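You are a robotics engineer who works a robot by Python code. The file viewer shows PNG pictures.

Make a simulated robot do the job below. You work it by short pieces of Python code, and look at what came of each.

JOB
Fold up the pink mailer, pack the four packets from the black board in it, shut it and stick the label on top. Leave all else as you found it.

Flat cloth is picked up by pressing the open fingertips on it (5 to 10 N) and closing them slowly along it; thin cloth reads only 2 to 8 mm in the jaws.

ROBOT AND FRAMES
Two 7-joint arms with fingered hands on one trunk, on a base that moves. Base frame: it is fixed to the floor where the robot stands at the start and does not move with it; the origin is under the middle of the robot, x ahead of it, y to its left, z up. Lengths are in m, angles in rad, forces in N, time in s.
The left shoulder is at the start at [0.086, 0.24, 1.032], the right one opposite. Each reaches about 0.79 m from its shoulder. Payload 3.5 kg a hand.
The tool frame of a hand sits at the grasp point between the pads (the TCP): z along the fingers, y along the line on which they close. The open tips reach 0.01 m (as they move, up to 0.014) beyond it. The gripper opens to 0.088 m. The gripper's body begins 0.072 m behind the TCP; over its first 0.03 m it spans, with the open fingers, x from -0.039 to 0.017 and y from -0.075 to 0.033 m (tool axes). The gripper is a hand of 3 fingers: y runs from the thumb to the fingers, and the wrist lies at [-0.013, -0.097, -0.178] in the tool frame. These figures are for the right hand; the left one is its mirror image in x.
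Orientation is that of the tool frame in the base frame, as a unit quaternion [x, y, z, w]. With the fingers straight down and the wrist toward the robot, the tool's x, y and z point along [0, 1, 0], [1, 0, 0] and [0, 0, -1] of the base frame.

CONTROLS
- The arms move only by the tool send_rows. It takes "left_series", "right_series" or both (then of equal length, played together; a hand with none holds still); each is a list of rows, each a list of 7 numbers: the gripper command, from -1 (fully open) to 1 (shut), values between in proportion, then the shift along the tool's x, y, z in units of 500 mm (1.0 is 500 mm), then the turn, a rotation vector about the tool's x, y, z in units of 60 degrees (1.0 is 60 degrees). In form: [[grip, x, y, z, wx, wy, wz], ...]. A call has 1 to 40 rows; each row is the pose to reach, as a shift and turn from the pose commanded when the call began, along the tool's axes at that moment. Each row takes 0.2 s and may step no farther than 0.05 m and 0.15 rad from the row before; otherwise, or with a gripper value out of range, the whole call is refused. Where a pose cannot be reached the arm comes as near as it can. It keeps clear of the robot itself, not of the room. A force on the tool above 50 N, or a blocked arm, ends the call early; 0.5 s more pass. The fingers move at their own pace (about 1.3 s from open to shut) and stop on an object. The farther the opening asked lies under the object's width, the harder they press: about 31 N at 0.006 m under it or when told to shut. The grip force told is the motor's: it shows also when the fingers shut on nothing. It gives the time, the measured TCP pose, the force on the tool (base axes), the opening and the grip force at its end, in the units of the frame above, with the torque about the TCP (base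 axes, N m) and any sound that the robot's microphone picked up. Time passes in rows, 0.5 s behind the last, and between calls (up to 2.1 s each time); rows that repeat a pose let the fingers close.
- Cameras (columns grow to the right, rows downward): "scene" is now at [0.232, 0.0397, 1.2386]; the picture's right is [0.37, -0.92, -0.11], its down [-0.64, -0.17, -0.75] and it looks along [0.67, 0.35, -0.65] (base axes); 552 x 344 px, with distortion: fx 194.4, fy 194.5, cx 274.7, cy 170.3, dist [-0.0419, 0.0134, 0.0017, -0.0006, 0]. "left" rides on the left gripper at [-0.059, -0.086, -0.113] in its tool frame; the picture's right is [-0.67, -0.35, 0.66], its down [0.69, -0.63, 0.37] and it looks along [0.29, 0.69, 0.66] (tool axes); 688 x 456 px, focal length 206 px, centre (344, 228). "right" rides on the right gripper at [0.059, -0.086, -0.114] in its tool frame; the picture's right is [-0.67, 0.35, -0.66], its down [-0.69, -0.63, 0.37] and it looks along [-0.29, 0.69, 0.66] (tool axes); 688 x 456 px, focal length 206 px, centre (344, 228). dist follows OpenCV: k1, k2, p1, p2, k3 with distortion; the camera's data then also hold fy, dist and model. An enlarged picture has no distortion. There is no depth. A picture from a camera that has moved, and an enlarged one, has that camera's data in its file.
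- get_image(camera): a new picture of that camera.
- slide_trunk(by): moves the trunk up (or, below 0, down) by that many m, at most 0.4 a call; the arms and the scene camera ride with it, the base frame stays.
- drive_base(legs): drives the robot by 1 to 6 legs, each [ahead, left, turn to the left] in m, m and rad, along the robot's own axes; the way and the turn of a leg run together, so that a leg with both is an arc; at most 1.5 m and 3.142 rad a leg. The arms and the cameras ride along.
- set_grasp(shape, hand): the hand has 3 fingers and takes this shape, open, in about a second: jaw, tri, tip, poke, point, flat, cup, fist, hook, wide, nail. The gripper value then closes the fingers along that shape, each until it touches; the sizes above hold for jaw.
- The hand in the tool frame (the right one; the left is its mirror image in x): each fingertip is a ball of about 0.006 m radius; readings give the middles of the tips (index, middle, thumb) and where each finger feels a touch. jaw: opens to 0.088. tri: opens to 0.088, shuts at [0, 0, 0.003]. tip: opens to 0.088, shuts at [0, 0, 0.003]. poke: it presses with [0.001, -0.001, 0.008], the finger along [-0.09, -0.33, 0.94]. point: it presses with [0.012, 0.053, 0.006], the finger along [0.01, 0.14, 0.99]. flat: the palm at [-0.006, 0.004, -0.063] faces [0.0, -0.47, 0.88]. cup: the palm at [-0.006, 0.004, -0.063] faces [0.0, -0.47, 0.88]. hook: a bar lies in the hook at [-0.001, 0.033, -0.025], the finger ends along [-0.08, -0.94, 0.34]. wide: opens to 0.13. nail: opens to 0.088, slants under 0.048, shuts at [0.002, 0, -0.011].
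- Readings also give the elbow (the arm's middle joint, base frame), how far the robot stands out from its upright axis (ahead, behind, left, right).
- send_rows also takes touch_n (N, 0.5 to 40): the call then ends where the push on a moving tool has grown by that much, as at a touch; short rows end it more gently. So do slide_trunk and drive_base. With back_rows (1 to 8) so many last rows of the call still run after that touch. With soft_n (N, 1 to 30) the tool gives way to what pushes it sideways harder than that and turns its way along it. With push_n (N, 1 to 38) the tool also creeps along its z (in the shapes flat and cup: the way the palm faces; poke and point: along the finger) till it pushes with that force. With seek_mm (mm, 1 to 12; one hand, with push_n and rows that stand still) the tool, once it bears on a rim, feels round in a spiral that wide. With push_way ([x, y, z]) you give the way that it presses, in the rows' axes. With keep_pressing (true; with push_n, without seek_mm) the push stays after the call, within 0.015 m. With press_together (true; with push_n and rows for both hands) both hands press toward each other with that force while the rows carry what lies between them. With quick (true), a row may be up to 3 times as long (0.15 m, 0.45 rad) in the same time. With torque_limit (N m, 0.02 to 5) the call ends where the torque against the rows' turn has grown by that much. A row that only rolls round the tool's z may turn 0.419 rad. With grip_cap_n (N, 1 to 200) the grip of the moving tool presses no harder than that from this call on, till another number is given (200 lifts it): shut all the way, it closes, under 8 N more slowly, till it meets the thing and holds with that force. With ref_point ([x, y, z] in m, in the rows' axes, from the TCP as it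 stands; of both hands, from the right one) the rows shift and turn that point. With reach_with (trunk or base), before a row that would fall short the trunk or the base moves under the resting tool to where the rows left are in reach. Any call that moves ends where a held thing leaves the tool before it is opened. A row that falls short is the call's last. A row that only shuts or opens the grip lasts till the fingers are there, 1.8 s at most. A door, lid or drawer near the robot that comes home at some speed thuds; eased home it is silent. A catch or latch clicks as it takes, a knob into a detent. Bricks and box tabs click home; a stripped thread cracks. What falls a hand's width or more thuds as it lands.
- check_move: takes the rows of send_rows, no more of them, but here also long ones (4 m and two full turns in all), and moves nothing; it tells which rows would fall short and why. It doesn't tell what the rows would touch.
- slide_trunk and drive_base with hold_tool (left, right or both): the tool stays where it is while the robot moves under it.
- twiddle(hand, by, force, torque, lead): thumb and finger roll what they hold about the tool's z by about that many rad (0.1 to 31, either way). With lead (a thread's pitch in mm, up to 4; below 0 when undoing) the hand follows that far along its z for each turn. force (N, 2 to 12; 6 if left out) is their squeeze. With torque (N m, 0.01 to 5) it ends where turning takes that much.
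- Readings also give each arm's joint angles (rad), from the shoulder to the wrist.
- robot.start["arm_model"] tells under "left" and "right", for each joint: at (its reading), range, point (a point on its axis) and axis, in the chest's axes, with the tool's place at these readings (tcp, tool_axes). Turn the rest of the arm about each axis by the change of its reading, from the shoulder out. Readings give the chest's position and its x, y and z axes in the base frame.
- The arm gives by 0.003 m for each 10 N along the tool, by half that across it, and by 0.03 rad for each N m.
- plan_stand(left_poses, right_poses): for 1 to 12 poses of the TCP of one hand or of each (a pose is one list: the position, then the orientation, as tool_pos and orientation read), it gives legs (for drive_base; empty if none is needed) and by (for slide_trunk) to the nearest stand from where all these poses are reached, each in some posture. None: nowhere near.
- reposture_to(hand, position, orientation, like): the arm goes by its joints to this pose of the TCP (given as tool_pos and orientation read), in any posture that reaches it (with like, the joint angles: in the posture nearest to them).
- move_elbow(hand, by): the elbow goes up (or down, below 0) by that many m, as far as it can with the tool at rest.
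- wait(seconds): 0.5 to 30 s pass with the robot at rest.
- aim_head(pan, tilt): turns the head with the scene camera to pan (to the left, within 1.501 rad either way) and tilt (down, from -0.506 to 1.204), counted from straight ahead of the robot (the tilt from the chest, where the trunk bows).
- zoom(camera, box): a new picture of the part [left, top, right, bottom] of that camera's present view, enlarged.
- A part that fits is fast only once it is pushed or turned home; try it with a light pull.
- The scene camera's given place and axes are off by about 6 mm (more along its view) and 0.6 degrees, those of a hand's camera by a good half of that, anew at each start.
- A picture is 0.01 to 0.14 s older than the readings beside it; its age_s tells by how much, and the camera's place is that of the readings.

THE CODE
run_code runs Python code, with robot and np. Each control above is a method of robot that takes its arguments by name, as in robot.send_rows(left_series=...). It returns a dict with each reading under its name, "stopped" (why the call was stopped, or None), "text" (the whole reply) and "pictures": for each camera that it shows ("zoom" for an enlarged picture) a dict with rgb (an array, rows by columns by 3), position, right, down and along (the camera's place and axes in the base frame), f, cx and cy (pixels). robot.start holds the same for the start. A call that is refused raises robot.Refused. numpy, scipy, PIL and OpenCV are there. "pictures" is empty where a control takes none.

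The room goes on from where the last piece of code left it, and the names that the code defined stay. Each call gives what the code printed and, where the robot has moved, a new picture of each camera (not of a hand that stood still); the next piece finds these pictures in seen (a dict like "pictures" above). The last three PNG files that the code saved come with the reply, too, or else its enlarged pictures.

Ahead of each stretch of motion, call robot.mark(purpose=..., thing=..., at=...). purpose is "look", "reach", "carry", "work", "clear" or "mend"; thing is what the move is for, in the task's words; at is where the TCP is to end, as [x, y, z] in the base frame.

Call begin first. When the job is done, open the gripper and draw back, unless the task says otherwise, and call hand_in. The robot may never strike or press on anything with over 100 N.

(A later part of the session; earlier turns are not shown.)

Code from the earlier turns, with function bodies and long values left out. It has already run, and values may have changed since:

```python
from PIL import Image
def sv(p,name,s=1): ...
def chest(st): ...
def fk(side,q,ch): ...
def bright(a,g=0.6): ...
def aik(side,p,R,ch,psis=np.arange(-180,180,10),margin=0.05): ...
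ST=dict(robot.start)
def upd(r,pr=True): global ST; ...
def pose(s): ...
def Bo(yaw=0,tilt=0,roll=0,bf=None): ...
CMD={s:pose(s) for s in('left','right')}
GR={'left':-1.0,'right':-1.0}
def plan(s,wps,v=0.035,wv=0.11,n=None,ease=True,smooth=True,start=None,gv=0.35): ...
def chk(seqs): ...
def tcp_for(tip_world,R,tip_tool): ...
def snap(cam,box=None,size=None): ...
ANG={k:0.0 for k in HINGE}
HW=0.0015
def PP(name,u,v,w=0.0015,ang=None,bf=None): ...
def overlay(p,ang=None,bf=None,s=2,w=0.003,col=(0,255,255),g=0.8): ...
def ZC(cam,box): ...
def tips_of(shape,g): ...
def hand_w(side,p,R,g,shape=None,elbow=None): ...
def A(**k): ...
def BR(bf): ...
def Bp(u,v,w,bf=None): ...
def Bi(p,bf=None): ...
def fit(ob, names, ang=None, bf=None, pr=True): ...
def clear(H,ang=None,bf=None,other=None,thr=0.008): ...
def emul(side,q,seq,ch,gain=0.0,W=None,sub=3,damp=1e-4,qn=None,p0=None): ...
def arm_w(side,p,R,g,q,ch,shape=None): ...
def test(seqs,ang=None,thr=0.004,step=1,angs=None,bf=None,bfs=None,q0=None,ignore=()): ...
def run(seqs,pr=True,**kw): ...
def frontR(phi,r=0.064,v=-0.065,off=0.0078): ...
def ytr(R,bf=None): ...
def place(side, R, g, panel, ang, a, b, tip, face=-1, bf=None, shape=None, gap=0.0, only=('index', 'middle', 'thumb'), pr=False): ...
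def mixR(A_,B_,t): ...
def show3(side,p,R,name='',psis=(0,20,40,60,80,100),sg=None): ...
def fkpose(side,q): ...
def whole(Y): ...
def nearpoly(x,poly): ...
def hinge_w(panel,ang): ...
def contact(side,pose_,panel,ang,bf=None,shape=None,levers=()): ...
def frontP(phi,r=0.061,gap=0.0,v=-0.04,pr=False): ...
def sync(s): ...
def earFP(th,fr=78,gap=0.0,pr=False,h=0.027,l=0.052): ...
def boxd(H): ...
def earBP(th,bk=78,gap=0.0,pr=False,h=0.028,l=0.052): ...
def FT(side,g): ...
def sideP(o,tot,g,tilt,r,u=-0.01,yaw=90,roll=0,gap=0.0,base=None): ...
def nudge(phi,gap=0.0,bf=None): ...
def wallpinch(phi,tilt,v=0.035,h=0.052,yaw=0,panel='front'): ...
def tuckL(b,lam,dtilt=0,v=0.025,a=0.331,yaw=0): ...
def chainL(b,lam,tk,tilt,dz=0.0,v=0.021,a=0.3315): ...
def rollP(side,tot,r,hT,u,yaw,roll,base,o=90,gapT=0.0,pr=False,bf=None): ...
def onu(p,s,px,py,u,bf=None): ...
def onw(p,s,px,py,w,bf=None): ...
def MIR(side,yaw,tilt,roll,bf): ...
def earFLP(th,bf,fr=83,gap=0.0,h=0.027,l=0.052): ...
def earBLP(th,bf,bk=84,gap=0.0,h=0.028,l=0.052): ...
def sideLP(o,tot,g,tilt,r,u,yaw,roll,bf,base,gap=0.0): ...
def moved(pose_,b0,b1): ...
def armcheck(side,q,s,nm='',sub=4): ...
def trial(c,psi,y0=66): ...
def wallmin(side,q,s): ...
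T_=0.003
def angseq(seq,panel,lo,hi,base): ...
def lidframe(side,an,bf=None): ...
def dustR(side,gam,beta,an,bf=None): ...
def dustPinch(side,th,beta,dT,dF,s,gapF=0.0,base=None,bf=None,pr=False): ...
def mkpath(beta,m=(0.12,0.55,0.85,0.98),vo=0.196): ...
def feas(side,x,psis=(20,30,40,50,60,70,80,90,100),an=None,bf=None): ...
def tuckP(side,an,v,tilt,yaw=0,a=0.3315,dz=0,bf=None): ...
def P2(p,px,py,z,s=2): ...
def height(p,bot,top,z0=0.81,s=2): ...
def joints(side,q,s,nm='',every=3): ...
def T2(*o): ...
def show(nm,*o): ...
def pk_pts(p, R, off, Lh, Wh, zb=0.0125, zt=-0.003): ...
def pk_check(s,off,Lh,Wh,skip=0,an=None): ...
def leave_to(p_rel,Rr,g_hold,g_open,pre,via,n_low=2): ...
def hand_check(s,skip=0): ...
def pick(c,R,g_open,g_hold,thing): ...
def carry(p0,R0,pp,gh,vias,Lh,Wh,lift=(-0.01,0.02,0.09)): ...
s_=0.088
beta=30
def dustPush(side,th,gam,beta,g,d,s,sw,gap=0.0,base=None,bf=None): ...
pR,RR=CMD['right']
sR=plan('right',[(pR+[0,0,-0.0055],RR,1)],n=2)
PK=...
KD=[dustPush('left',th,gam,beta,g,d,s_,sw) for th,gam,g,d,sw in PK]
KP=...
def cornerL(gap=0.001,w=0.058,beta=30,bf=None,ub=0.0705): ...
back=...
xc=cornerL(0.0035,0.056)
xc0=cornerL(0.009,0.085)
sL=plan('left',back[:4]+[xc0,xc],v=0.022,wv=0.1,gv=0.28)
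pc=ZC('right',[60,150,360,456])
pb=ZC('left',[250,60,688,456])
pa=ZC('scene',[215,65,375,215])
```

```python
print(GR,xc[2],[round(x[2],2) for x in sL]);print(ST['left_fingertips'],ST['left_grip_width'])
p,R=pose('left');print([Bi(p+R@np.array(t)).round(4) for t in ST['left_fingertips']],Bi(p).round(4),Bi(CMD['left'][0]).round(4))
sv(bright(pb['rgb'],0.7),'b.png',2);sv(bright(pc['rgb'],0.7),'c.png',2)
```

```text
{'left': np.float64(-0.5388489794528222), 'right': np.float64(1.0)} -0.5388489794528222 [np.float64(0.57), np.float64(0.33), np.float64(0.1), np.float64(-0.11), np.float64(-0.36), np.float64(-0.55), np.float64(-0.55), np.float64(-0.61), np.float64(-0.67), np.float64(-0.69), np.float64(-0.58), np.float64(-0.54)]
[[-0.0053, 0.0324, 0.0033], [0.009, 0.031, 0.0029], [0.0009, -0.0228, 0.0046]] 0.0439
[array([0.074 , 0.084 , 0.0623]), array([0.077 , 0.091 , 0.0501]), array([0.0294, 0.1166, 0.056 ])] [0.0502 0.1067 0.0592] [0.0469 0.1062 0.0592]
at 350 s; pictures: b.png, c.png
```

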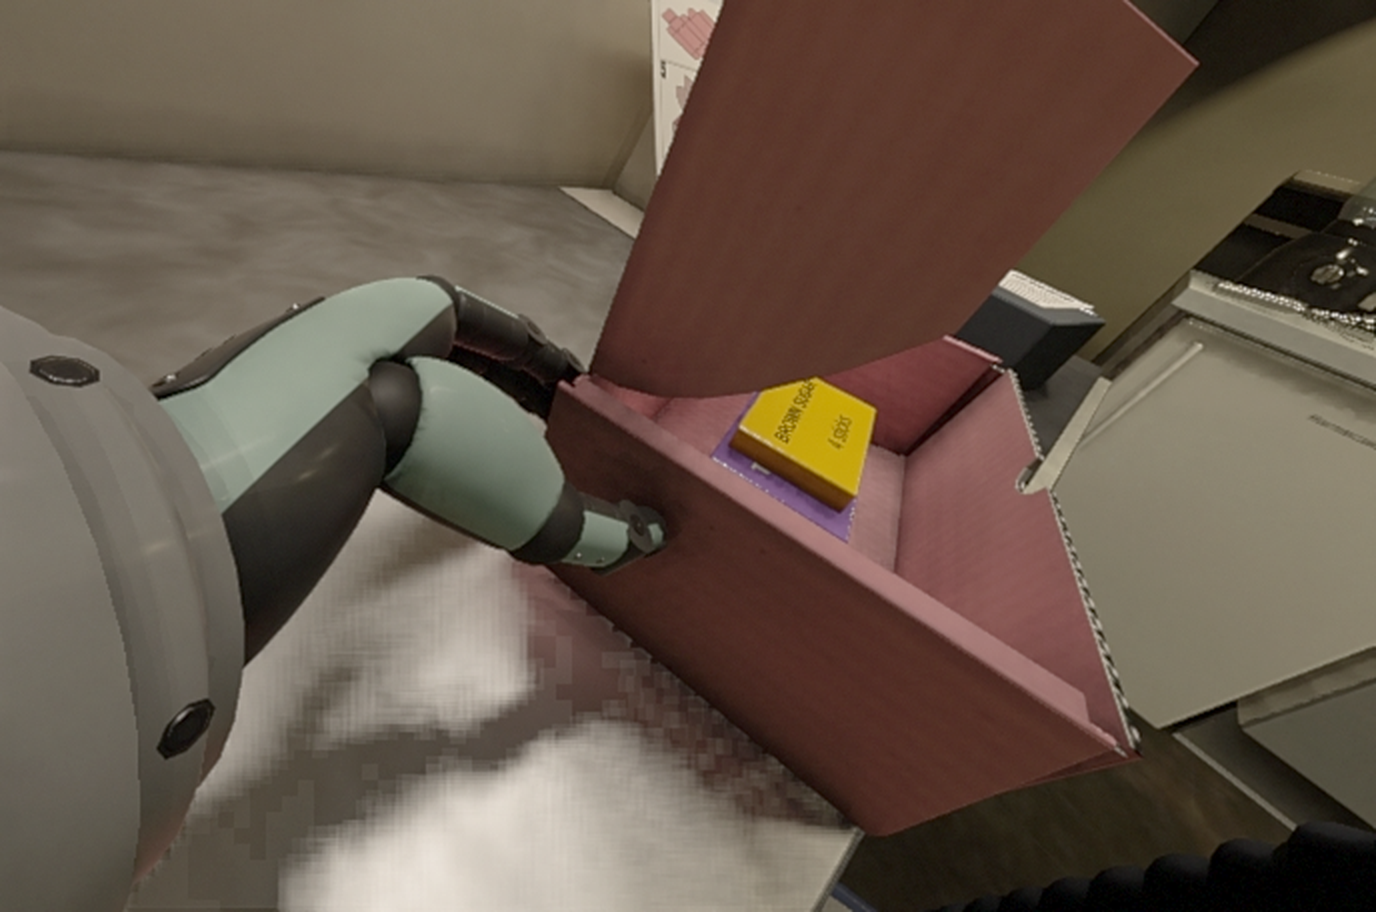

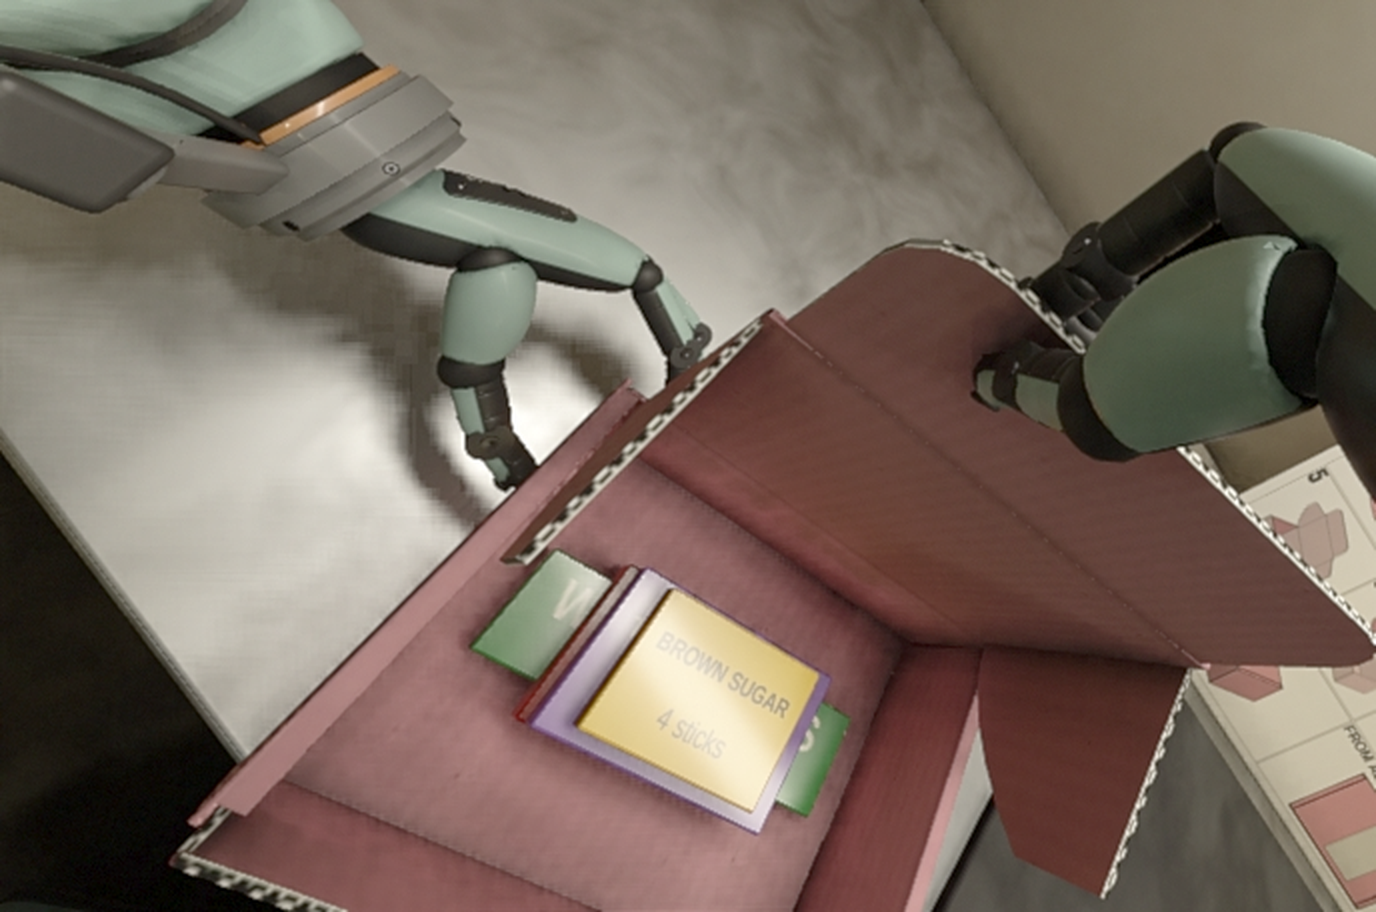

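```python
ob=[(pb,2,'outL',-0.0705,0.191,0,1118,750),(pb,2,'base',-0.0705,0.1135,0,876,835),(pb,2,'front',-0.147,0.1095,HW,1137,750),(pb,2,'front',-0.147,-0.1095,HW,1012,370),(pb,2,'dustL',0.25,0.1705,0,1197,64),(pb,2,'outL',0.0705,0.191,0,562,380),
(pc,2,'outL',-0.0705,0.191,0,190,823),(pc,2,'front',-0.147,0.1095,HW,176,861),(pc,2,'lid',0.28,0.102,HW,770,312),(pc,2,'lid',0.28,-0.102,HW,1205,664),(pc,2,'dustR',0.25,-0.1705,T_,1103,895),(pc,2,'dustL',0.25,0.1705,HW,522,560),(pc,2,'outL',0.0705,0.191,0,628,381),(pc,2,'back',0.1465,-0.1035,T_,981,648)]
a2,b2=fit(ob,['x','y','yaw','front','back','lid','dustL','dustR'],ang=A(dustL=89))
BF=dict(b2);ANG.update({k:float(a2[k]) for k in('front','back','lid','dustL','dustR')})
p,R=pose('right');tips=[Bi(p+R@np.array(t)) for t in ST['right_fingertips']];print(np.round(tips,4),ytr(R))
Pm=((tips[0]+tips[1])/2+tips[2])/2;cr=Bi(PP('lid',0.28,0.055));hg=Bi(PP('lid',0.1465,0.055));print('pinch',Pm.round(4),'crease',cr.round(4),'hinge',hg.round(4),'l',np.linalg.norm((Pm-cr)[[0,2]]).round(4))
print('cmd-meas',Bi(CMD['right'][0])-Bi(p))
```

```text
{'front': 84.7, 'back': 91.7, 'lid': -0.4, 'dustL': 87.7, 'dustR': 85.3} {'c': array([0.6656, 0.2119, 0.8   ]), 'yaw': np.float64(23.5528)} res mm [0.4 4.  2.4 2.4 0.4 2.2 1.5 2.2 0.8 2.3 0.1 0.7 0.7 0.6]
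[[0.0676 0.0597 0.2628]
 [0.0685 0.047  0.2653]
 [0.0599 0.0546 0.2652]] [-0.6  2.3 -0.1]
pinch [0.064  0.054  0.2646] crease [0.0636 0.055  0.2124] hinge [0.0667 0.055  0.079 ] l 0.0522
cmd-meas [ 0.0012  0.0008 -0.0044]
at 350 s; pictures: none, as the robot has not moved
```

```python
ch=chest(ST);VP=0.055
def tuckK(lam,tau,tilt,inter=0.0,a=0.3322,b=91.5):
    an=A(back=b,lid=lam-(b-90),tuck=tau);X=PP('tuck',a,VP,HW,an);H=PP('lid',0.1465,VP,HW,an);X=X+(H-X)/np.linalg.norm(H-X)*inter
    R=Bo(-0.5,tilt,0);return (tcp_for(X,R,[0,-0.001,0.003]),R,1),an
TK=[(1.5,4,20,.0045),(2.5,12,35,.0045),(2.5,25,46,.0045),(1,45,56,.004),(0,70,69,.003),(0,90,80,.002),(1,104,88,.002)]
KT=[tuckK(*k) for k in TK]
def tuckF(lam,tau,tilt,g,l=0.046,gap=0.0,b=91.5,yaw=0,v=VP):
    an=A(back=b,lid=lam-(b-90),tuck=tau)
    return place('right',Bo(yaw,tilt,0),g,'tuck',an,0.28+l,v,FT('right',g),gap=gap,only=('index','middle')),an
FK=[(2,104,86,0.5,0.051),(4,104,80,-0.1,0.05),(10,104,70,-0.6,0.049),(22,104,62,-0.8,0.048),(38,105,56,-0.8,0.046),(50,106,52,-0.8,0.044),(58,106,50,-0.8,0.043),(66,104,50,-0.8,0.04)]
KF=[tuckF(*k) for k in FK]
HL=arm_w('left',*pose('left'),0.0,np.array(ST['left_joint angles']),ch)
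for x,an in KT+KF:
    tip=Bi(PP('tuck',0.3525,VP,0,an))
    print(round(an['lid']+1.5),round(an['tuck']),Bi(x[0]).round(3),'tip',tip[[0,2]].round(3),{k:v for k,v in clear(hand_w('right',*x),an,other=HL,thr=0.008).items() if not(k.endswith('2-tuck') and x[2]==1)})
sT=plan('right',[k[0] for k in KT],v=0.014,wv=0.1);sF=plan('right',[k[0] for k in KF],v=0.02,wv=0.09,gv=0.28,start=sT[-1][:2]);print(len(sT),len(sF))
Q=emul('right',ST['right_joint angles'],sT+sF,ch)
for x,q in list(zip(sT+sF,Q))[::3]: print(x[0].round(3),q.round(2),fk('right',q,ch)[2][3].round(2),boxd(arm_w('right',*x,q,ch)))
armcheck('right',np.array(ST['right_joint angles']),sT+sF);chk({'right':sT+sF});
```

```text
2 4 [0.059 0.055 0.263] tip [0.058 0.285] {}
2 12 [0.048 0.055 0.261] tip [0.044 0.283] {'index1-tuck': 7}
2 25 [0.036 0.055 0.257] tip [0.029 0.277] {'index1-tuck': 7}
1 45 [0.026 0.055 0.247] tip [0.014 0.264] {}
0 70 [0.016 0.055 0.229] tip [-0.001  0.239] {}
0 90 [0.013 0.055 0.212] tip [-0.006  0.214] {}
1 104 [0.012 0.055 0.198] tip [-0.006  0.195] {}
2 104 [0.007 0.057 0.189] tip [-0.008  0.194] {'index2-tuck': 0, 'middle2-tuck': 0}
4 104 [-0.     0.057  0.175] tip [-0.012  0.191] {'index2-tuck': 0, 'middle2-tuck': 0}
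10 104 [-0.021  0.057  0.16 ] tip [-0.023  0.182] {'index2-tuck': 0, 'middle2-tuck': 0}
22 104 [-0.05   0.057  0.142] tip [-0.043  0.161] {'index2-tuck': 0, 'middle2-tuck': 0}
38 105 [-0.077  0.057  0.116] tip [-0.06   0.127] {'index2-tuck': 0, 'middle2-tuck': 0}
50 106 [-0.09   0.057  0.094] tip [-0.066  0.099] {'index2-tuck': 0, 'middle2-tuck': 0}
58 106 [-0.097  0.057  0.078] tip [-0.068  0.08 ] {'index2-tuck': 1, 'middle2-tuck': 0}
66 104 [-0.101  0.057  0.062] tip [-0.069  0.062] {'index2-tuck': 1, 'middle2-tuck': 0}
17 14
[0.704 0.289 1.063] [ 1.76  0.67 -1.31  1.71  1.6  -1.82  2.09] [ 0.67 -0.05  1.23] {'dispenser': 280, 'label': 283, 'board': 331, 'card': 228}
[0.697 0.286 1.063] [ 1.77  0.68 -1.41  1.91  1.34 -1.92  2.37] [ 0.67 -0.05  1.23] {'dispenser': 279, 'label': 282, 'board': 331, 'card': 228}
[0.686 0.281 1.061] [ 1.75  0.63 -1.53  2.05  1.15 -2.18  2.68] [ 0.67 -0.04  1.22] {'dispenser': 270, 'label': 273, 'board': 309, 'card': 224}
[0.67  0.274 1.05 ] [ 1.63  0.54 -1.63  2.09  1.02 -2.6   2.98] [ 0.67 -0.02  1.17] {'dispenser': 228, 'label': 234, 'board': 251, 'card': 211}
[0.658 0.269 1.028] [ 1.4   0.45 -1.68  1.98  0.65 -2.81  3.  ] [ 0.66 -0.02  1.09] {'dispenser': 149, 'label': 159, 'board': 173, 'card': 217}
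[0.655 0.267 1.002] [ 1.26  0.38 -1.76  1.75  0.26 -2.8   3.  ] [ 0.64 -0.03  1.05] {'dispenser': 98, 'label': 112, 'board': 111, 'card': 234}
[0.651 0.267 0.992] [ 1.22  0.36 -1.76  1.72  0.19 -2.77  3.  ] [ 0.63 -0.03  1.04] {'dispenser': 89, 'label': 103, 'board': 102, 'card': 238}
[0.641 0.263 0.973] [ 1.2   0.37 -1.74  1.79  0.26 -2.75  2.96] [ 0.63 -0.03  1.03] {'dispenser': 81, 'label': 95, 'board': 100, 'card': 243}
[0.603 0.247 0.946] [ 1.09  0.36 -1.66  1.97  0.38 -2.77  2.87] [ 0.62 -0.04  1.  ] {'dispenser': 52, 'label': 70, 'board': 93, 'card': 261}
[0.565 0.23  0.904] [ 0.95  0.31 -1.64  2.01  0.42 -2.8   2.85] [ 0.59 -0.06  0.97] {'dispenser': 29, 'label': 53, 'board': 65, 'card': 292}
[0.551 0.224 0.862] [ 0.89  0.29 -1.69  1.94  0.41 -2.76  2.9 ] [ 0.58 -0.06  0.95] {'dispenser': 29, 'label': 54, 'board': 50, 'card': 306}
    [ 0.89  0.29 -1.69  1.94  0.41 -2.76  2.9 ] elb [ 0.58 -0.06  0.95] margin 0.0 7 wall (np.float64(0.328), 'cam', 0) table 0.074 dq 0.15
check: 31 every row is in reach
right fingertips at the last pose, as now bent (base frame): [[0.552, 0.23, 0.862], [0.556, 0.218, 0.864], [0.547, 0.223, 0.856]]
at 350 s; pictures: scene
```

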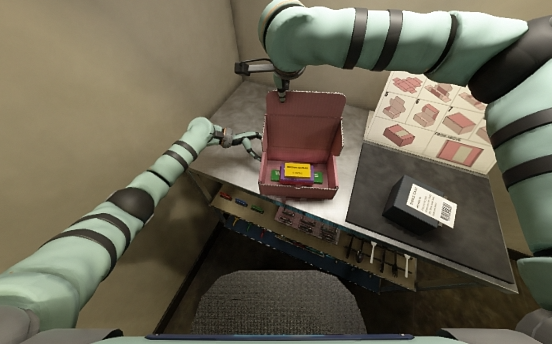

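```python
for nm,x in(('now',(*CMD['right'],1)),('t45',KT[3][0]),('t104',KT[6][0]),('l38',KF[4][0]),('l66',KF[7][0])):
    print(nm)
    for a,q,e in aik('right',x[0],x[1],ch,(-10,10,30,50,70,90,110),margin=0.0):
        if q[5]<0: print('   ',a,q.round(2),e.round(2),boxd(arm_w('right',*x,q,ch))['dispenser'])
for a,q,e in aik('right',*CMD['right'],ch,(30,40,50,60,70,80),margin=0.0):
    if q[5]<0: joints('right',q,sT+sF,f'start psi {a} z {e[2]:.2f}')
```

```text
now
    -10 [ 1.18 -0.38  0.13  1.55  0.34 -2.36  1.12] [0.49 0.1  1.02] 215
    10 [ 1.18 -0.14 -0.13  1.55  0.8  -2.55  1.5 ] [0.54 0.06 1.02] 165
    30 [ 1.24  0.09 -0.36  1.55  1.17 -2.57  1.79] [0.59 0.03 1.04] 144
    50 [ 1.35  0.3  -0.61  1.55  1.39 -2.42  1.93] [ 0.63 -0.01  1.08] 163
    70 [ 1.52  0.48 -0.88  1.55  1.52 -2.17  1.97] [ 0.65 -0.03  1.14] 213
    90 [ 1.73  0.6  -1.19  1.55  1.62 -1.89  1.97] [ 0.65 -0.04  1.2 ] 271
    110 [ 1.97  0.65 -1.52  1.55  1.72 -1.58  1.95] [ 0.64 -0.05  1.26] 317
t45
    -10 [ 0.31 -0.32 -0.55  2.02 -0.8  -1.04  0.86] [ 0.37 -0.02  0.89] 222
    10 [ 0.5  -0.08 -0.65  2.02 -0.61 -1.36  1.14] [ 0.45 -0.04  0.89] 143
    30 [ 0.69  0.14 -0.8   2.02 -0.37 -1.67  1.45] [ 0.53 -0.06  0.92] 63
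    50 [ 0.92  0.32 -0.98  2.02 -0.06 -1.97  1.8 ] [ 0.59 -0.07  0.97] 33
    70 [ 1.17  0.45 -1.2   2.02  0.3  -2.24  2.2 ] [ 0.63 -0.06  1.04] 97
    90 [ 1.46  0.52 -1.45  2.02  0.69 -2.43  2.63] [ 0.65 -0.05  1.11] 182
    110 [ 1.75  0.52 -1.72  2.02  1.02 -2.5   3.  ] [ 0.65 -0.02  1.19] 260
t104
    -10 [ 0.15 -0.18 -0.57  1.68 -2.17 -0.84  2.18] [ 0.36 -0.07  0.87] 209
    10 [ 0.32  0.02 -0.75  1.68 -1.73 -1.1   2.04] [ 0.43 -0.09  0.87] 158
    30 [ 0.51  0.19 -0.95  1.68 -1.35 -1.41  2.05] [ 0.49 -0.1   0.89] 89
    50 [ 0.73  0.31 -1.18  1.68 -0.98 -1.75  2.18] [ 0.55 -0.1   0.93] 27
    70 [ 0.98  0.38 -1.43  1.68 -0.56 -2.13  2.41] [ 0.6  -0.07  0.97] 28
    90 [ 1.23  0.38 -1.69  1.68  0.01 -2.56  2.83] [ 0.62 -0.04  1.03] 93
l38
    -10 [-0.03 -0.03 -0.91  1.99 -1.22 -1.11  1.48] [ 0.33 -0.13  0.86] 253
    10 [ 0.21  0.13 -1.05  1.99 -0.93 -1.48  1.65] [ 0.41 -0.14  0.86] 175
    30 [ 0.47  0.25 -1.22  1.99 -0.61 -1.86  1.9 ] [ 0.49 -0.12  0.89] 96
    50 [ 0.75  0.32 -1.42  1.99 -0.19 -2.26  2.26] [ 0.55 -0.1   0.93] 33
    70 [ 1.03  0.33 -1.63  1.99  0.44 -2.75  2.84] [ 0.6  -0.06  0.98] 42
l66
    -10 [-0.06  0.02 -0.97  1.93 -1.16 -1.21  1.6 ] [ 0.33 -0.15  0.86] 252
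    10 [ 0.19  0.16 -1.13  1.93 -0.86 -1.58  1.78] [ 0.41 -0.15  0.86] 175
    30 [ 0.45  0.26 -1.32  1.93 -0.51 -1.95  2.05] [ 0.48 -0.13  0.88] 101
    50 [ 0.73  0.3  -1.52  1.93 -0.05 -2.35  2.44] [ 0.54 -0.1   0.92] 40
start psi 30 z 1.04 n 31 end [ 0.66  0.3  -1.51  1.94 -0.14 -2.32  2.38] elb [ 0.54 -0.1   0.91] margin 0.19 j 6 dq 0.12 {'dispenser': 19, 'label': 37, 'board': 28, 'card': 246}
start psi 40 z 1.06 n 31 end [ 0.71  0.3  -1.55  1.94 -0.05 -2.39  2.46] elb [ 0.55 -0.09  0.92] margin 0.25 j 6 dq 0.12 {'dispenser': 21, 'label': 40, 'board': 28, 'card': 236}
start psi 50 z 1.08 n 31 end [ 0.75  0.3  -1.58  1.94  0.04 -2.47  2.55] elb [ 0.56 -0.09  0.93] margin 0.34 j 7 dq 0.12 {'dispenser': 22, 'label': 43, 'board': 30, 'card': 223}
start psi 60 z 1.11 n 31 end [ 0.8   0.3  -1.62  1.94  0.14 -2.55  2.65] elb [ 0.57 -0.08  0.93] margin 0.24 j 7 dq 0.12 {'dispenser': 24, 'label': 46, 'board': 35, 'card': 207}
start psi 70 z 1.14 n 31 end [ 0.85  0.29 -1.66  1.94  0.27 -2.65  2.77] elb [ 0.57 -0.07  0.94] margin 0.13 j 7 dq 0.11 {'dispenser': 26, 'label': 49, 'board': 42, 'card': 199}
start psi 80 z 1.17 n 31 end [ 0.89  0.29 -1.69  1.94  0.41 -2.76  2.9 ] elb [ 0.58 -0.06  0.95] margin 0.0 j 7 dq 0.1 {'dispenser': 28, 'label': 52, 'board': 50, 'card': 200}
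at 350 s; pictures: none, as the robot has not moved
```

```python
robot.mark(purpose='work',thing='tuck flap of the pink mailer',at=KT[-1][0][0].tolist())
r=upd(robot.move_elbow(hand='right',by=-0.16));ch=chest(ST)
print(pose('right')[0]-CMD['right'][0])
sT=plan('right',[k[0] for k in KT[:4]],v=0.012,wv=0.09);print(len(sT))
joints('right',np.array(ST['right_joint angles']),sT)
```

```text
t 351.7 stopped: None
  left [0.6663, 0.3304, 0.8603] F [0.4, -0.4, -0.7] M [-0.03, 0.01, 0.03] w 0.0672 0.0 elb [0.3194, 0.4573, 0.9794] q [0.86, 0.44, -0.55, 0.99, 2.26, -1.36, 0.16]
  right [0.7029, 0.2884, 1.0668] F [-0.6, -0.5, 6.9] M [0.01, 0.01, 0.0] w 0.0 31.2 elb [0.6398, 0.0056, 1.074] q [1.28, 0.28, -0.57, 1.68, 1.47, -2.62, 2.07]
  | right_touch: [[0.0051, 0.0001, 0.0032], [-0.0083, 0.0, 0.0026], [-0.0003, -0.0032, 0.0017]]
  | stops so far: 1
[-0.0013 -0.0014  0.0043]
12
 n 12 end [ 1.15  0.45 -1.24  2.07  0.32 -2.32  2.26] elb [ 0.65 -0.06  1.04] margin 0.32 j 6 dq 0.11 {'dispenser': 88, 'label': 97, 'board': 147, 'card': 230}
at 352 s; pictures: scene, left
```

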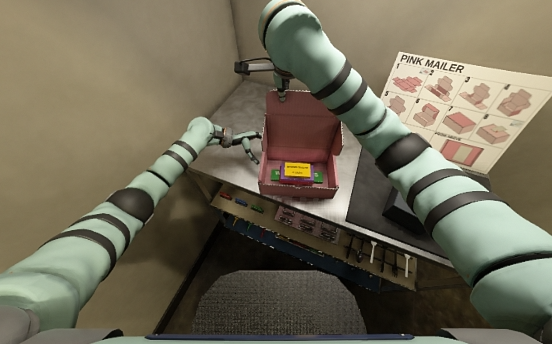

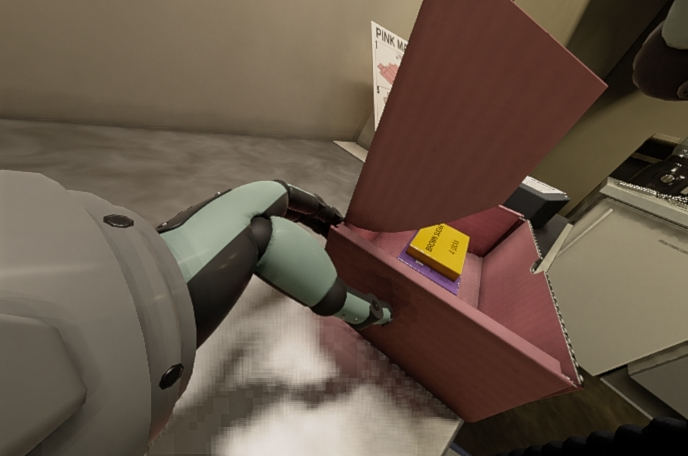

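```python
p,R=pose('left');tl=[Bi(p+R@np.array(t)) for t in ST['left_fingertips']];print(np.round(tl,4))
wallu=[Bi(PP('back',0.069+t[2],t[1],0))[0] for t in tl[:2]];gaps=[t[0]-0.0058-w for t,w in zip(tl,wallu)];print(gaps)
pL,RL=CMD['left'];sL=plan('left',[(pL+BR(BF)@[-(min(gaps)-0.0005),0,0],RL,GR['left'])],n=3)
r=run({'left':sL,'right':sT})
an=KT[3][1];ANG.update(lid=an['lid'],tuck=an['tuck'])
pc=ZC('right',[60,60,560,456]); Image.fromarray(overlay(pc,s=2)).save('boxr.png')
pa=ZC('scene',[215,65,375,215]); Image.fromarray(overlay(pa,s=2)).save('box.png')
```

```text
[[0.0774 0.0812 0.0628]
 [0.0818 0.0882 0.0513]
 [0.0139 0.13   0.0594]]
[np.float64(0.002958330086311925), np.float64(0.007057967005584517)]
t 354.6 stopped: None
  left [0.6662, 0.3292, 0.8596] F [0.5, -0.5, -1.5] M [0.02, 0.03, 0.04] w 0.0646 0.0 elb [0.3164, 0.457, 0.981] q [0.86, 0.44, -0.55, 1.0, 2.26, -1.35, 0.16]
  right [0.6631, 0.2712, 1.0513] F [-1.6, -2.8, 8.1] M [0.06, 0.07, -0.02] w 0.0 30.6 elb [0.6431, -0.0555, 1.0348] q [1.14, 0.46, -1.22, 2.1, 0.31, -2.34, 2.25]
  | left_touch: [[-0.0055, 0.0359, 0.0051], -, -]
  | right_touch: [[0.0046, 0.0012, 0.0034], [-0.0083, 0.0018, 0.0015], [0.0, -0.0025, 0.0019]]
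  | left joints allow a turn about the tool's z of: [0.524, -1.92]
  | right joints allow a turn about the tool's z of: [1.222, -2.443]
  | stops so far: 1
  !! off right [-0.0044 -0.0015  0.004 ] 0.008
at 355 s; pictures: scene, right, boxr.png, box.png
```

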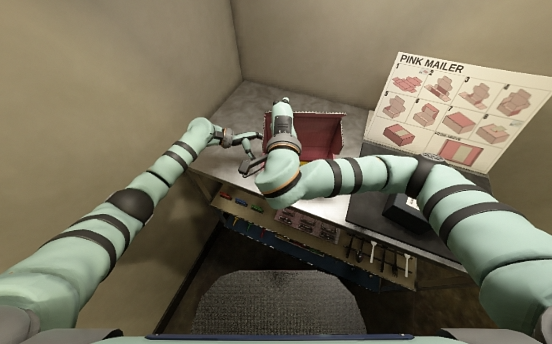

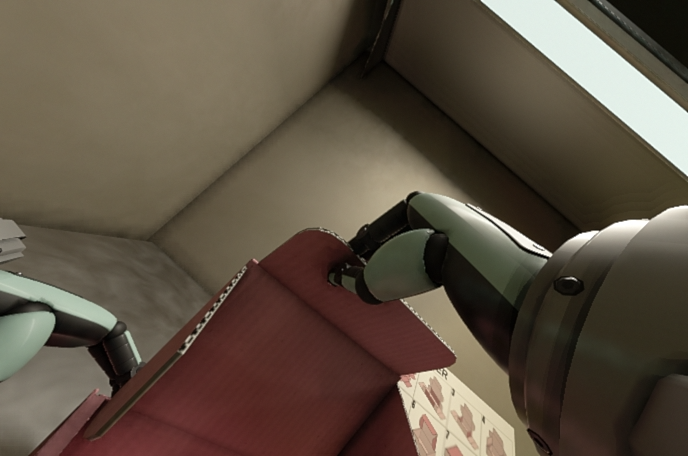

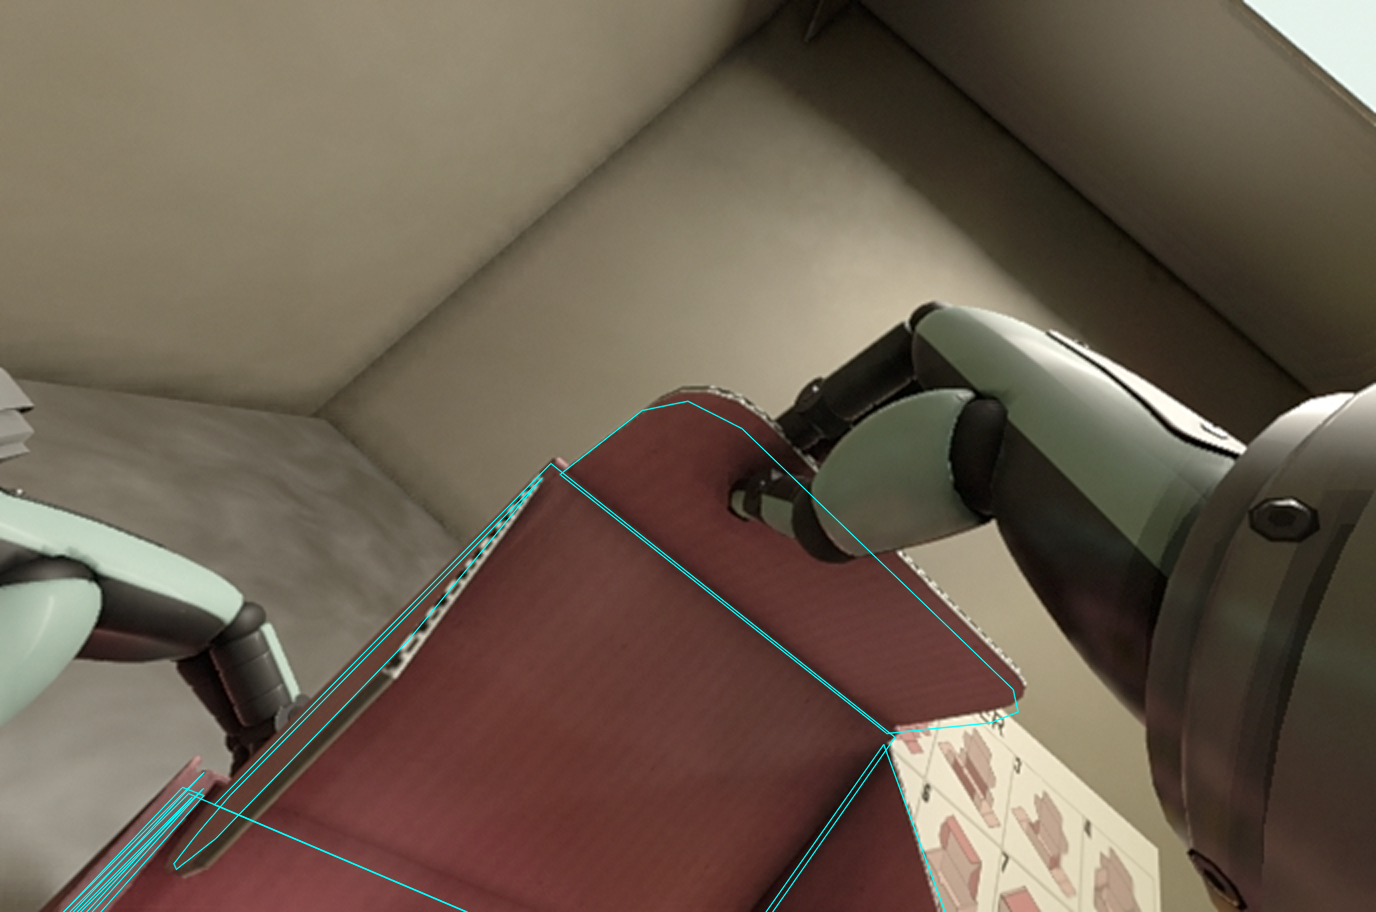

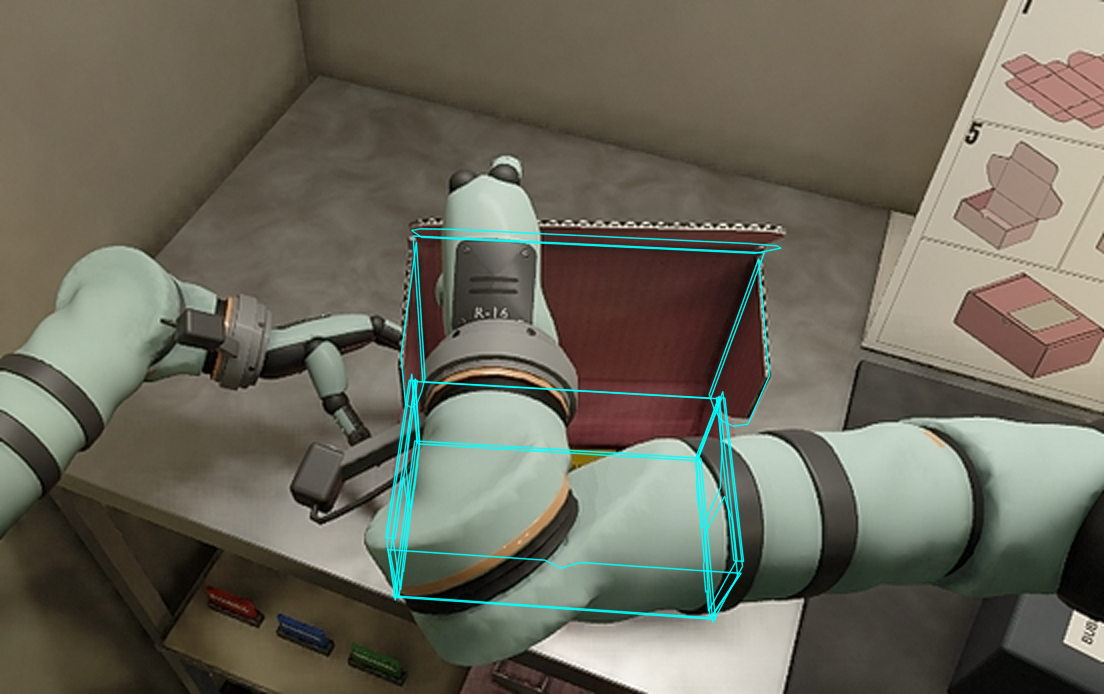

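```python
TK2=[(0.5,70,70,.004),(0.5,90,81,.003),(1.5,105,89,.003)]
KT2=[tuckK(*k) for k in TK2]
sT=plan('right',[k[0] for k in KT2],v=0.012,wv=0.09);print(len(sT));joints('right',np.array(ST['right_joint angles']),sT)
r=run({'right':sT})
an=KT2[-1][1];ANG.update(lid=an['lid'],tuck=an['tuck'])
pc=ZC('right',[60,60,560,456]); Image.fromarray(overlay(pc,s=2)).save('boxr.png')
pa=ZC('scene',[215,65,375,215]); Image.fromarray(overlay(pa,s=2)).save('box.png')
pb=snap('left')[0]; Image.fromarray(overlay(pb,s=2)).save('boxl.png')
p,R=pose('right');print([Bi(p+R@np.array(t)).round(4) for t in ST['right_fingertips']])
```

```text
8
 n 8 end [ 1.08  0.38 -1.61  1.69 -0.28 -2.42  2.64] elb [ 0.62 -0.05  1.  ] margin 0.36 j 7 dq 0.1 {'dispenser': 49, 'label': 63, 'board': 78, 'card': 234}
t 356.6 stopped: None
  left [0.6663, 0.3295, 0.8598] F [1.7, 0.9, 0.6] M [-0.01, -0.02, 0.1] w 0.0666 0.1 elb [0.3219, 0.4576, 0.9793] q [0.86, 0.44, -0.55, 0.99, 2.26, -1.35, 0.16]
  right [0.6508, 0.265, 1.0002] F [-1.3, -2.4, 11.0] M [0.26, -0.34, -0.01] w 0.0 30.8 elb [0.619, -0.0565, 0.9932] q [1.04, 0.39, -1.57, 1.71, -0.38, -2.37, 2.57]
  | left_touch: [[-0.0054, 0.0355, 0.0063], -, -]
  | right_touch: [[0.0052, 0.0023, 0.0053], [-0.0058, 0.0023, 0.0064], [0.001, -0.002, 0.0011]]
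  | right joints allow a turn about the tool's z of: [0.873, -2.443]
  | stops so far: 1
  !! off right [-0.0035 -0.002   0.0043] 0.017
[array([0.0119, 0.0593, 0.2042]), array([0.0096, 0.0472, 0.2047]), array([0.01  , 0.0556, 0.1949])]
at 357 s; pictures: scene, right, boxr.png, box.png, boxl.png
```

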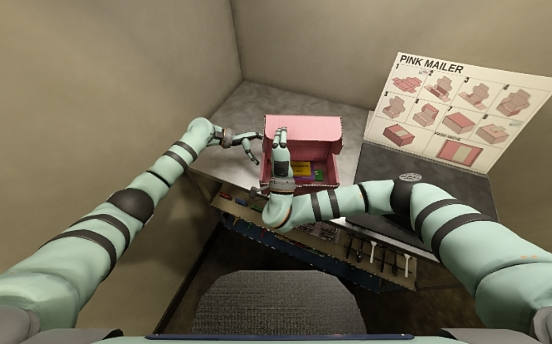

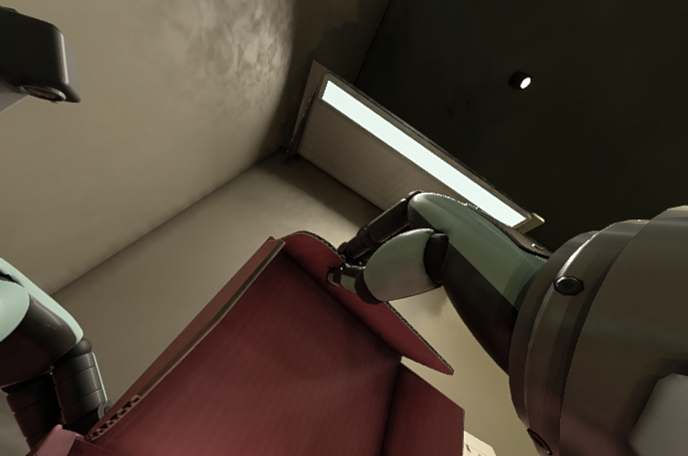

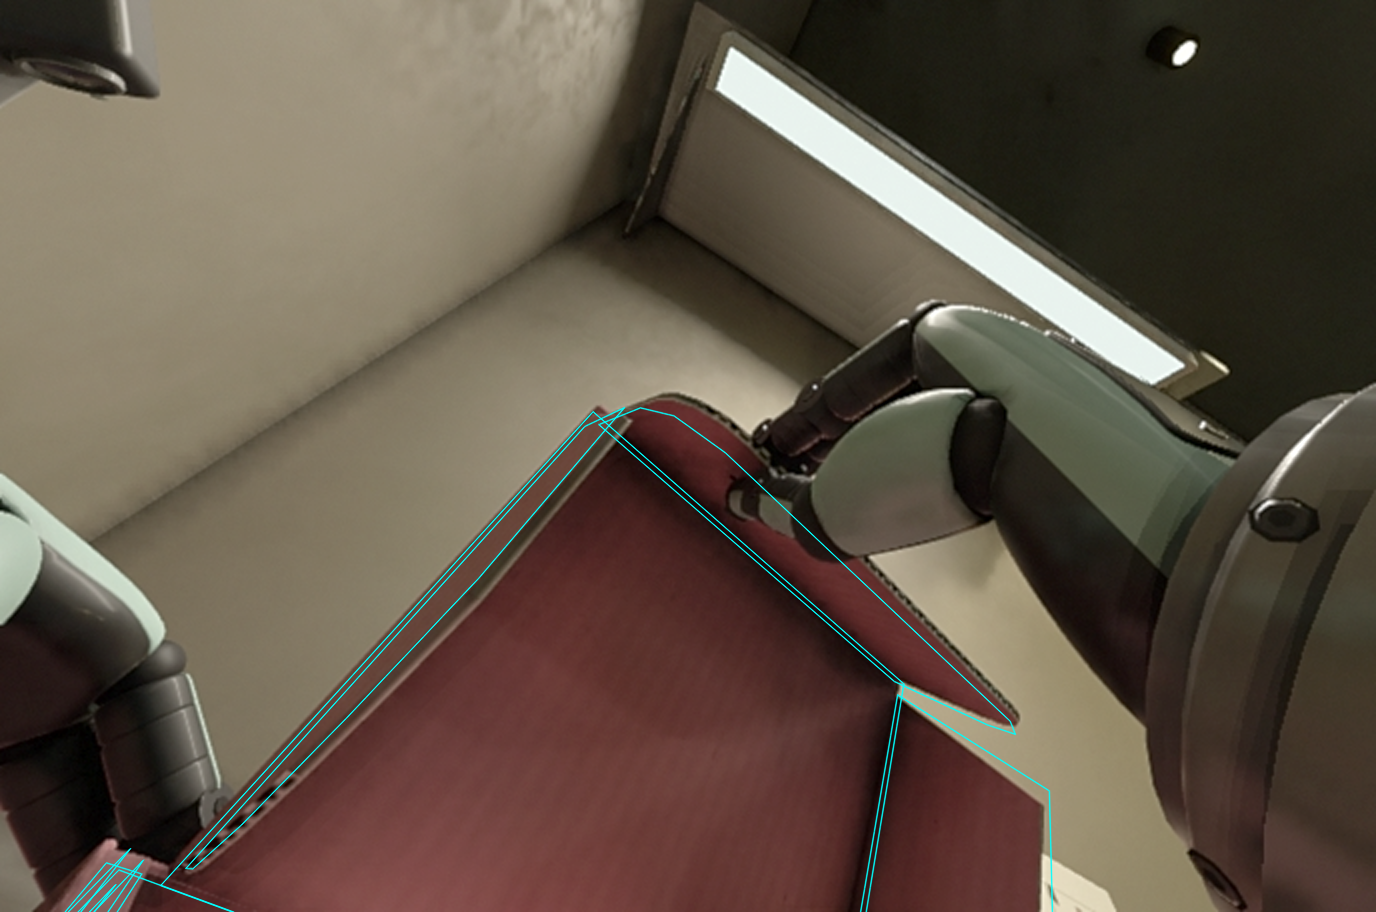

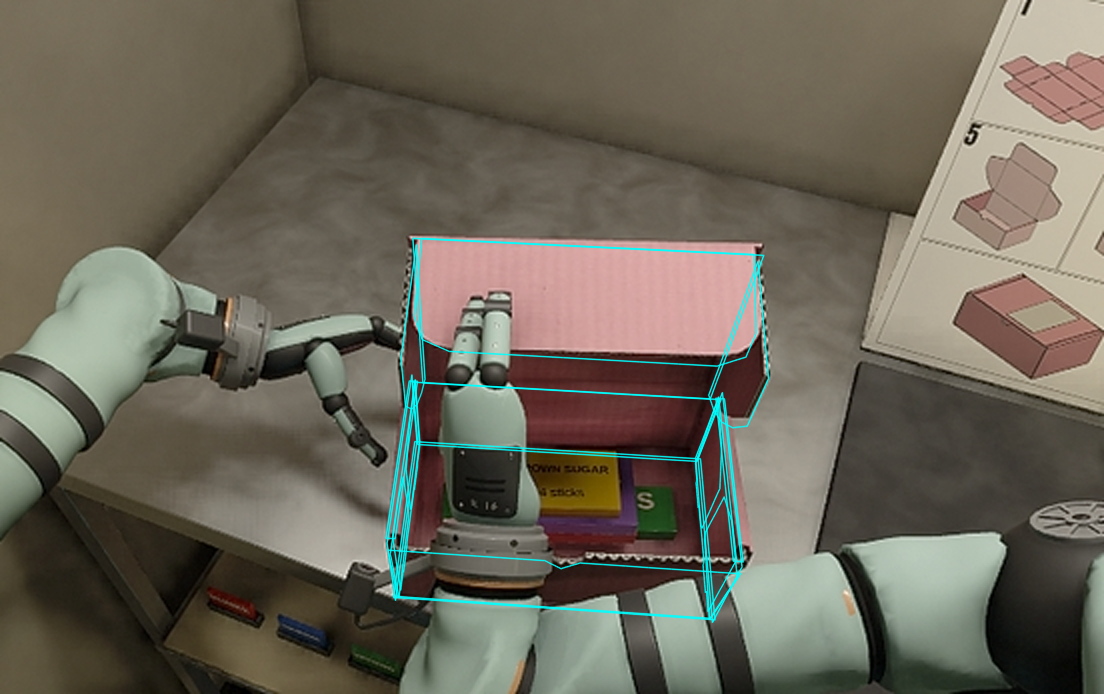

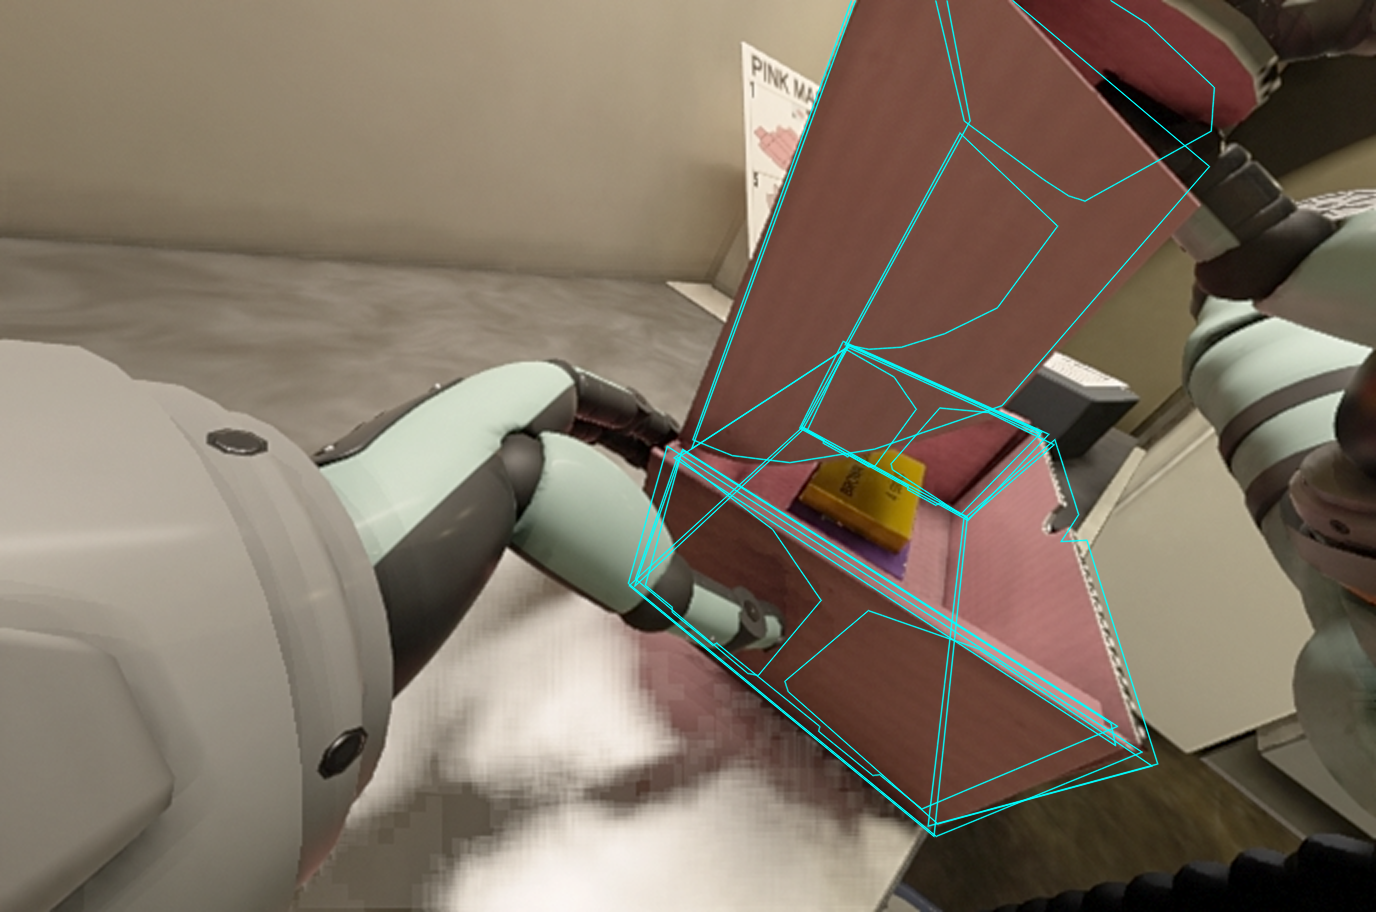

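```python
ob=[(pb,2,'outL',-0.0705,0.191,0,1112,728),(pb,2,'base',-0.0705,0.1135,0,925,818),(pb,2,'front',-0.147,0.1095,HW,1143,738),(pb,2,'front',-0.147,-0.1095,HW,1045,430),(pb,2,'dustL',0.25,0.1705,0,1198,205),(pb,2,'outL',0.0705,0.191,0,650,448),(pb,2,'front',-0.1365,0,HW,1047,528),
(pa,2,'lid',0.28,0.102,HW,410,239),(pa,2,'lid',0.28,-0.102,HW,762,246),(pa,2,'front',-0.147,-0.1095,HW,750,559),
(pc,2,'dustR',0.25,-0.1705,T_,1042,805),(pc,2,'lid',0.28,0.102,HW,600,408),(pc,2,'lid',0.28,-0.102,HW,903,685),(pc,2,'dustL',0.25,0.1705,HW,630,422),(pc,2,'outL',0.0705,0.191,0,110,840)]
a2,b2=fit(ob,['x','y','yaw','front','back','lid','dustL','dustR'])
a3,b3=fit(ob,['x','y','z','yaw','pitch','front','back','lid','dustL','dustR'])
for a_,b_ in((a2,b2),(a3,b3)):
    p,R=pose('right');tips=[Bi(p+R@np.array(t),b_) for t in ST['right_fingertips']];Pm=((tips[0]+tips[1])/2+tips[2])/2
    cr=Bi(PP('lid',0.28,0.055,HW,a_,b_),b_);d=Pm-cr;print('l',np.hypot(d[0],d[2]).round(4),'tuck dir',np.degrees(np.arctan2(-d[0],d[2])).round(1),'lid total',a_['back']+a_['lid']-90)
```

```text
{'front': 83.1, 'back': 93.2, 'lid': 1.8, 'dustL': 88.9, 'dustR': 85.0} {'c': array([0.6745, 0.2127, 0.8   ]), 'yaw': np.float64(25.6354)} res mm [2.  2.  0.5 6.1 0.7 2.1 0.7 3.  3.3 2.3 0.9 1.5 3.5 0.7 4.2]
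{'front': 83.1, 'back': 94.5, 'lid': 0.7, 'dustL': 89.5, 'dustR': 85.6} {'c': array([0.6738, 0.2131, 0.8001]), 'yaw': np.float64(25.3672), 'pitch': np.float64(0.7215)} res mm [1.9 2.2 0.6 4.8 0.4 1.8 0.2 3.  4.1 2.6 0.3 2.5 3.4 0.8 1.6]
l 0.0506 tuck dir 103.9 lid total 5.00416758323766
l 0.0507 tuck dir 103.8 lid total 5.172186058366634
at 357 s; pictures: none, as the robot has not moved
```

```python
BF=dict(b2);ANG.update({k:float(a2[k]) for k in('front','back','lid','dustL','dustR')});ANG['tuck']=99;ch=chest(ST)
VP=0.058;B_=93
FK=[(5,103,87,0.6,0.051),(6,103,82,0.1,0.0505),(11,103,73,-0.45,0.0495),(22,104,64,-0.75,0.048),(36,105,57,-0.8,0.046),(48,106,53,-0.8,0.044)]
KF=[tuckF(*k,b=B_,gap=-0.0015,v=VP-0.002) for k in FK]
print(Bi(CMD['right'][0]).round(4),ytr(CMD['right'][1]))
HL=arm_w('left',*pose('left'),GR['left'],np.array(ST['left_joint angles']),ch)
for x,an in KF:
    tip=Bi(PP('tuck',0.3525,VP,0,an))
    print(round(an['lid']+3),round(an['tuck']),Bi(x[0]).round(3),'tip',tip[[0,2]].round(3),clear(hand_w('right',*x),an,other=HL,thr=0.01))
sF=plan('right',[k[0] for k in KF],v=0.017,wv=0.08,gv=0.22);print(len(sF));joints('right',np.array(ST['right_joint angles']),sF)
print('front wall top inner',Bi(PP('front',-0.147,0.05,T_)))
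```

```text
[0.0052 0.0576 0.1959] [-2.6 89.  -0. ]
5 103 [-0.001  0.058  0.187] tip [-0.016  0.191] {'index2-tuck': -2, 'middle2-tuck': -1}
6 103 [-0.005  0.058  0.176] tip [-0.018  0.189] {'index2-tuck': -2, 'middle2-tuck': -1}
11 103 [-0.022  0.058  0.16 ] tip [-0.027  0.182] {'index2-tuck': -2, 'middle2-tuck': -1}
22 104 [-0.049  0.058  0.141] tip [-0.045  0.161] {'index2-tuck': -1, 'middle2-tuck': -2}
36 105 [-0.074  0.058  0.119] tip [-0.06   0.131] {'index2-tuck': -1, 'middle2-tuck': -2}
48 106 [-0.088  0.058  0.097] tip [-0.067  0.104] {'index2-tuck': -1, 'middle2-tuck': -2}
14
 n 14 end [ 0.78  0.36 -1.52  2.02 -0.06 -2.35  2.4 ] elb [ 0.57 -0.1   0.94] margin 0.41 j 7 dq 0.05 {'dispenser': 19, 'label': 36, 'board': 38, 'card': 258}
front wall top inner [-0.0768  0.05    0.0791]
at 357 s; pictures: none, as the robot has not moved
```

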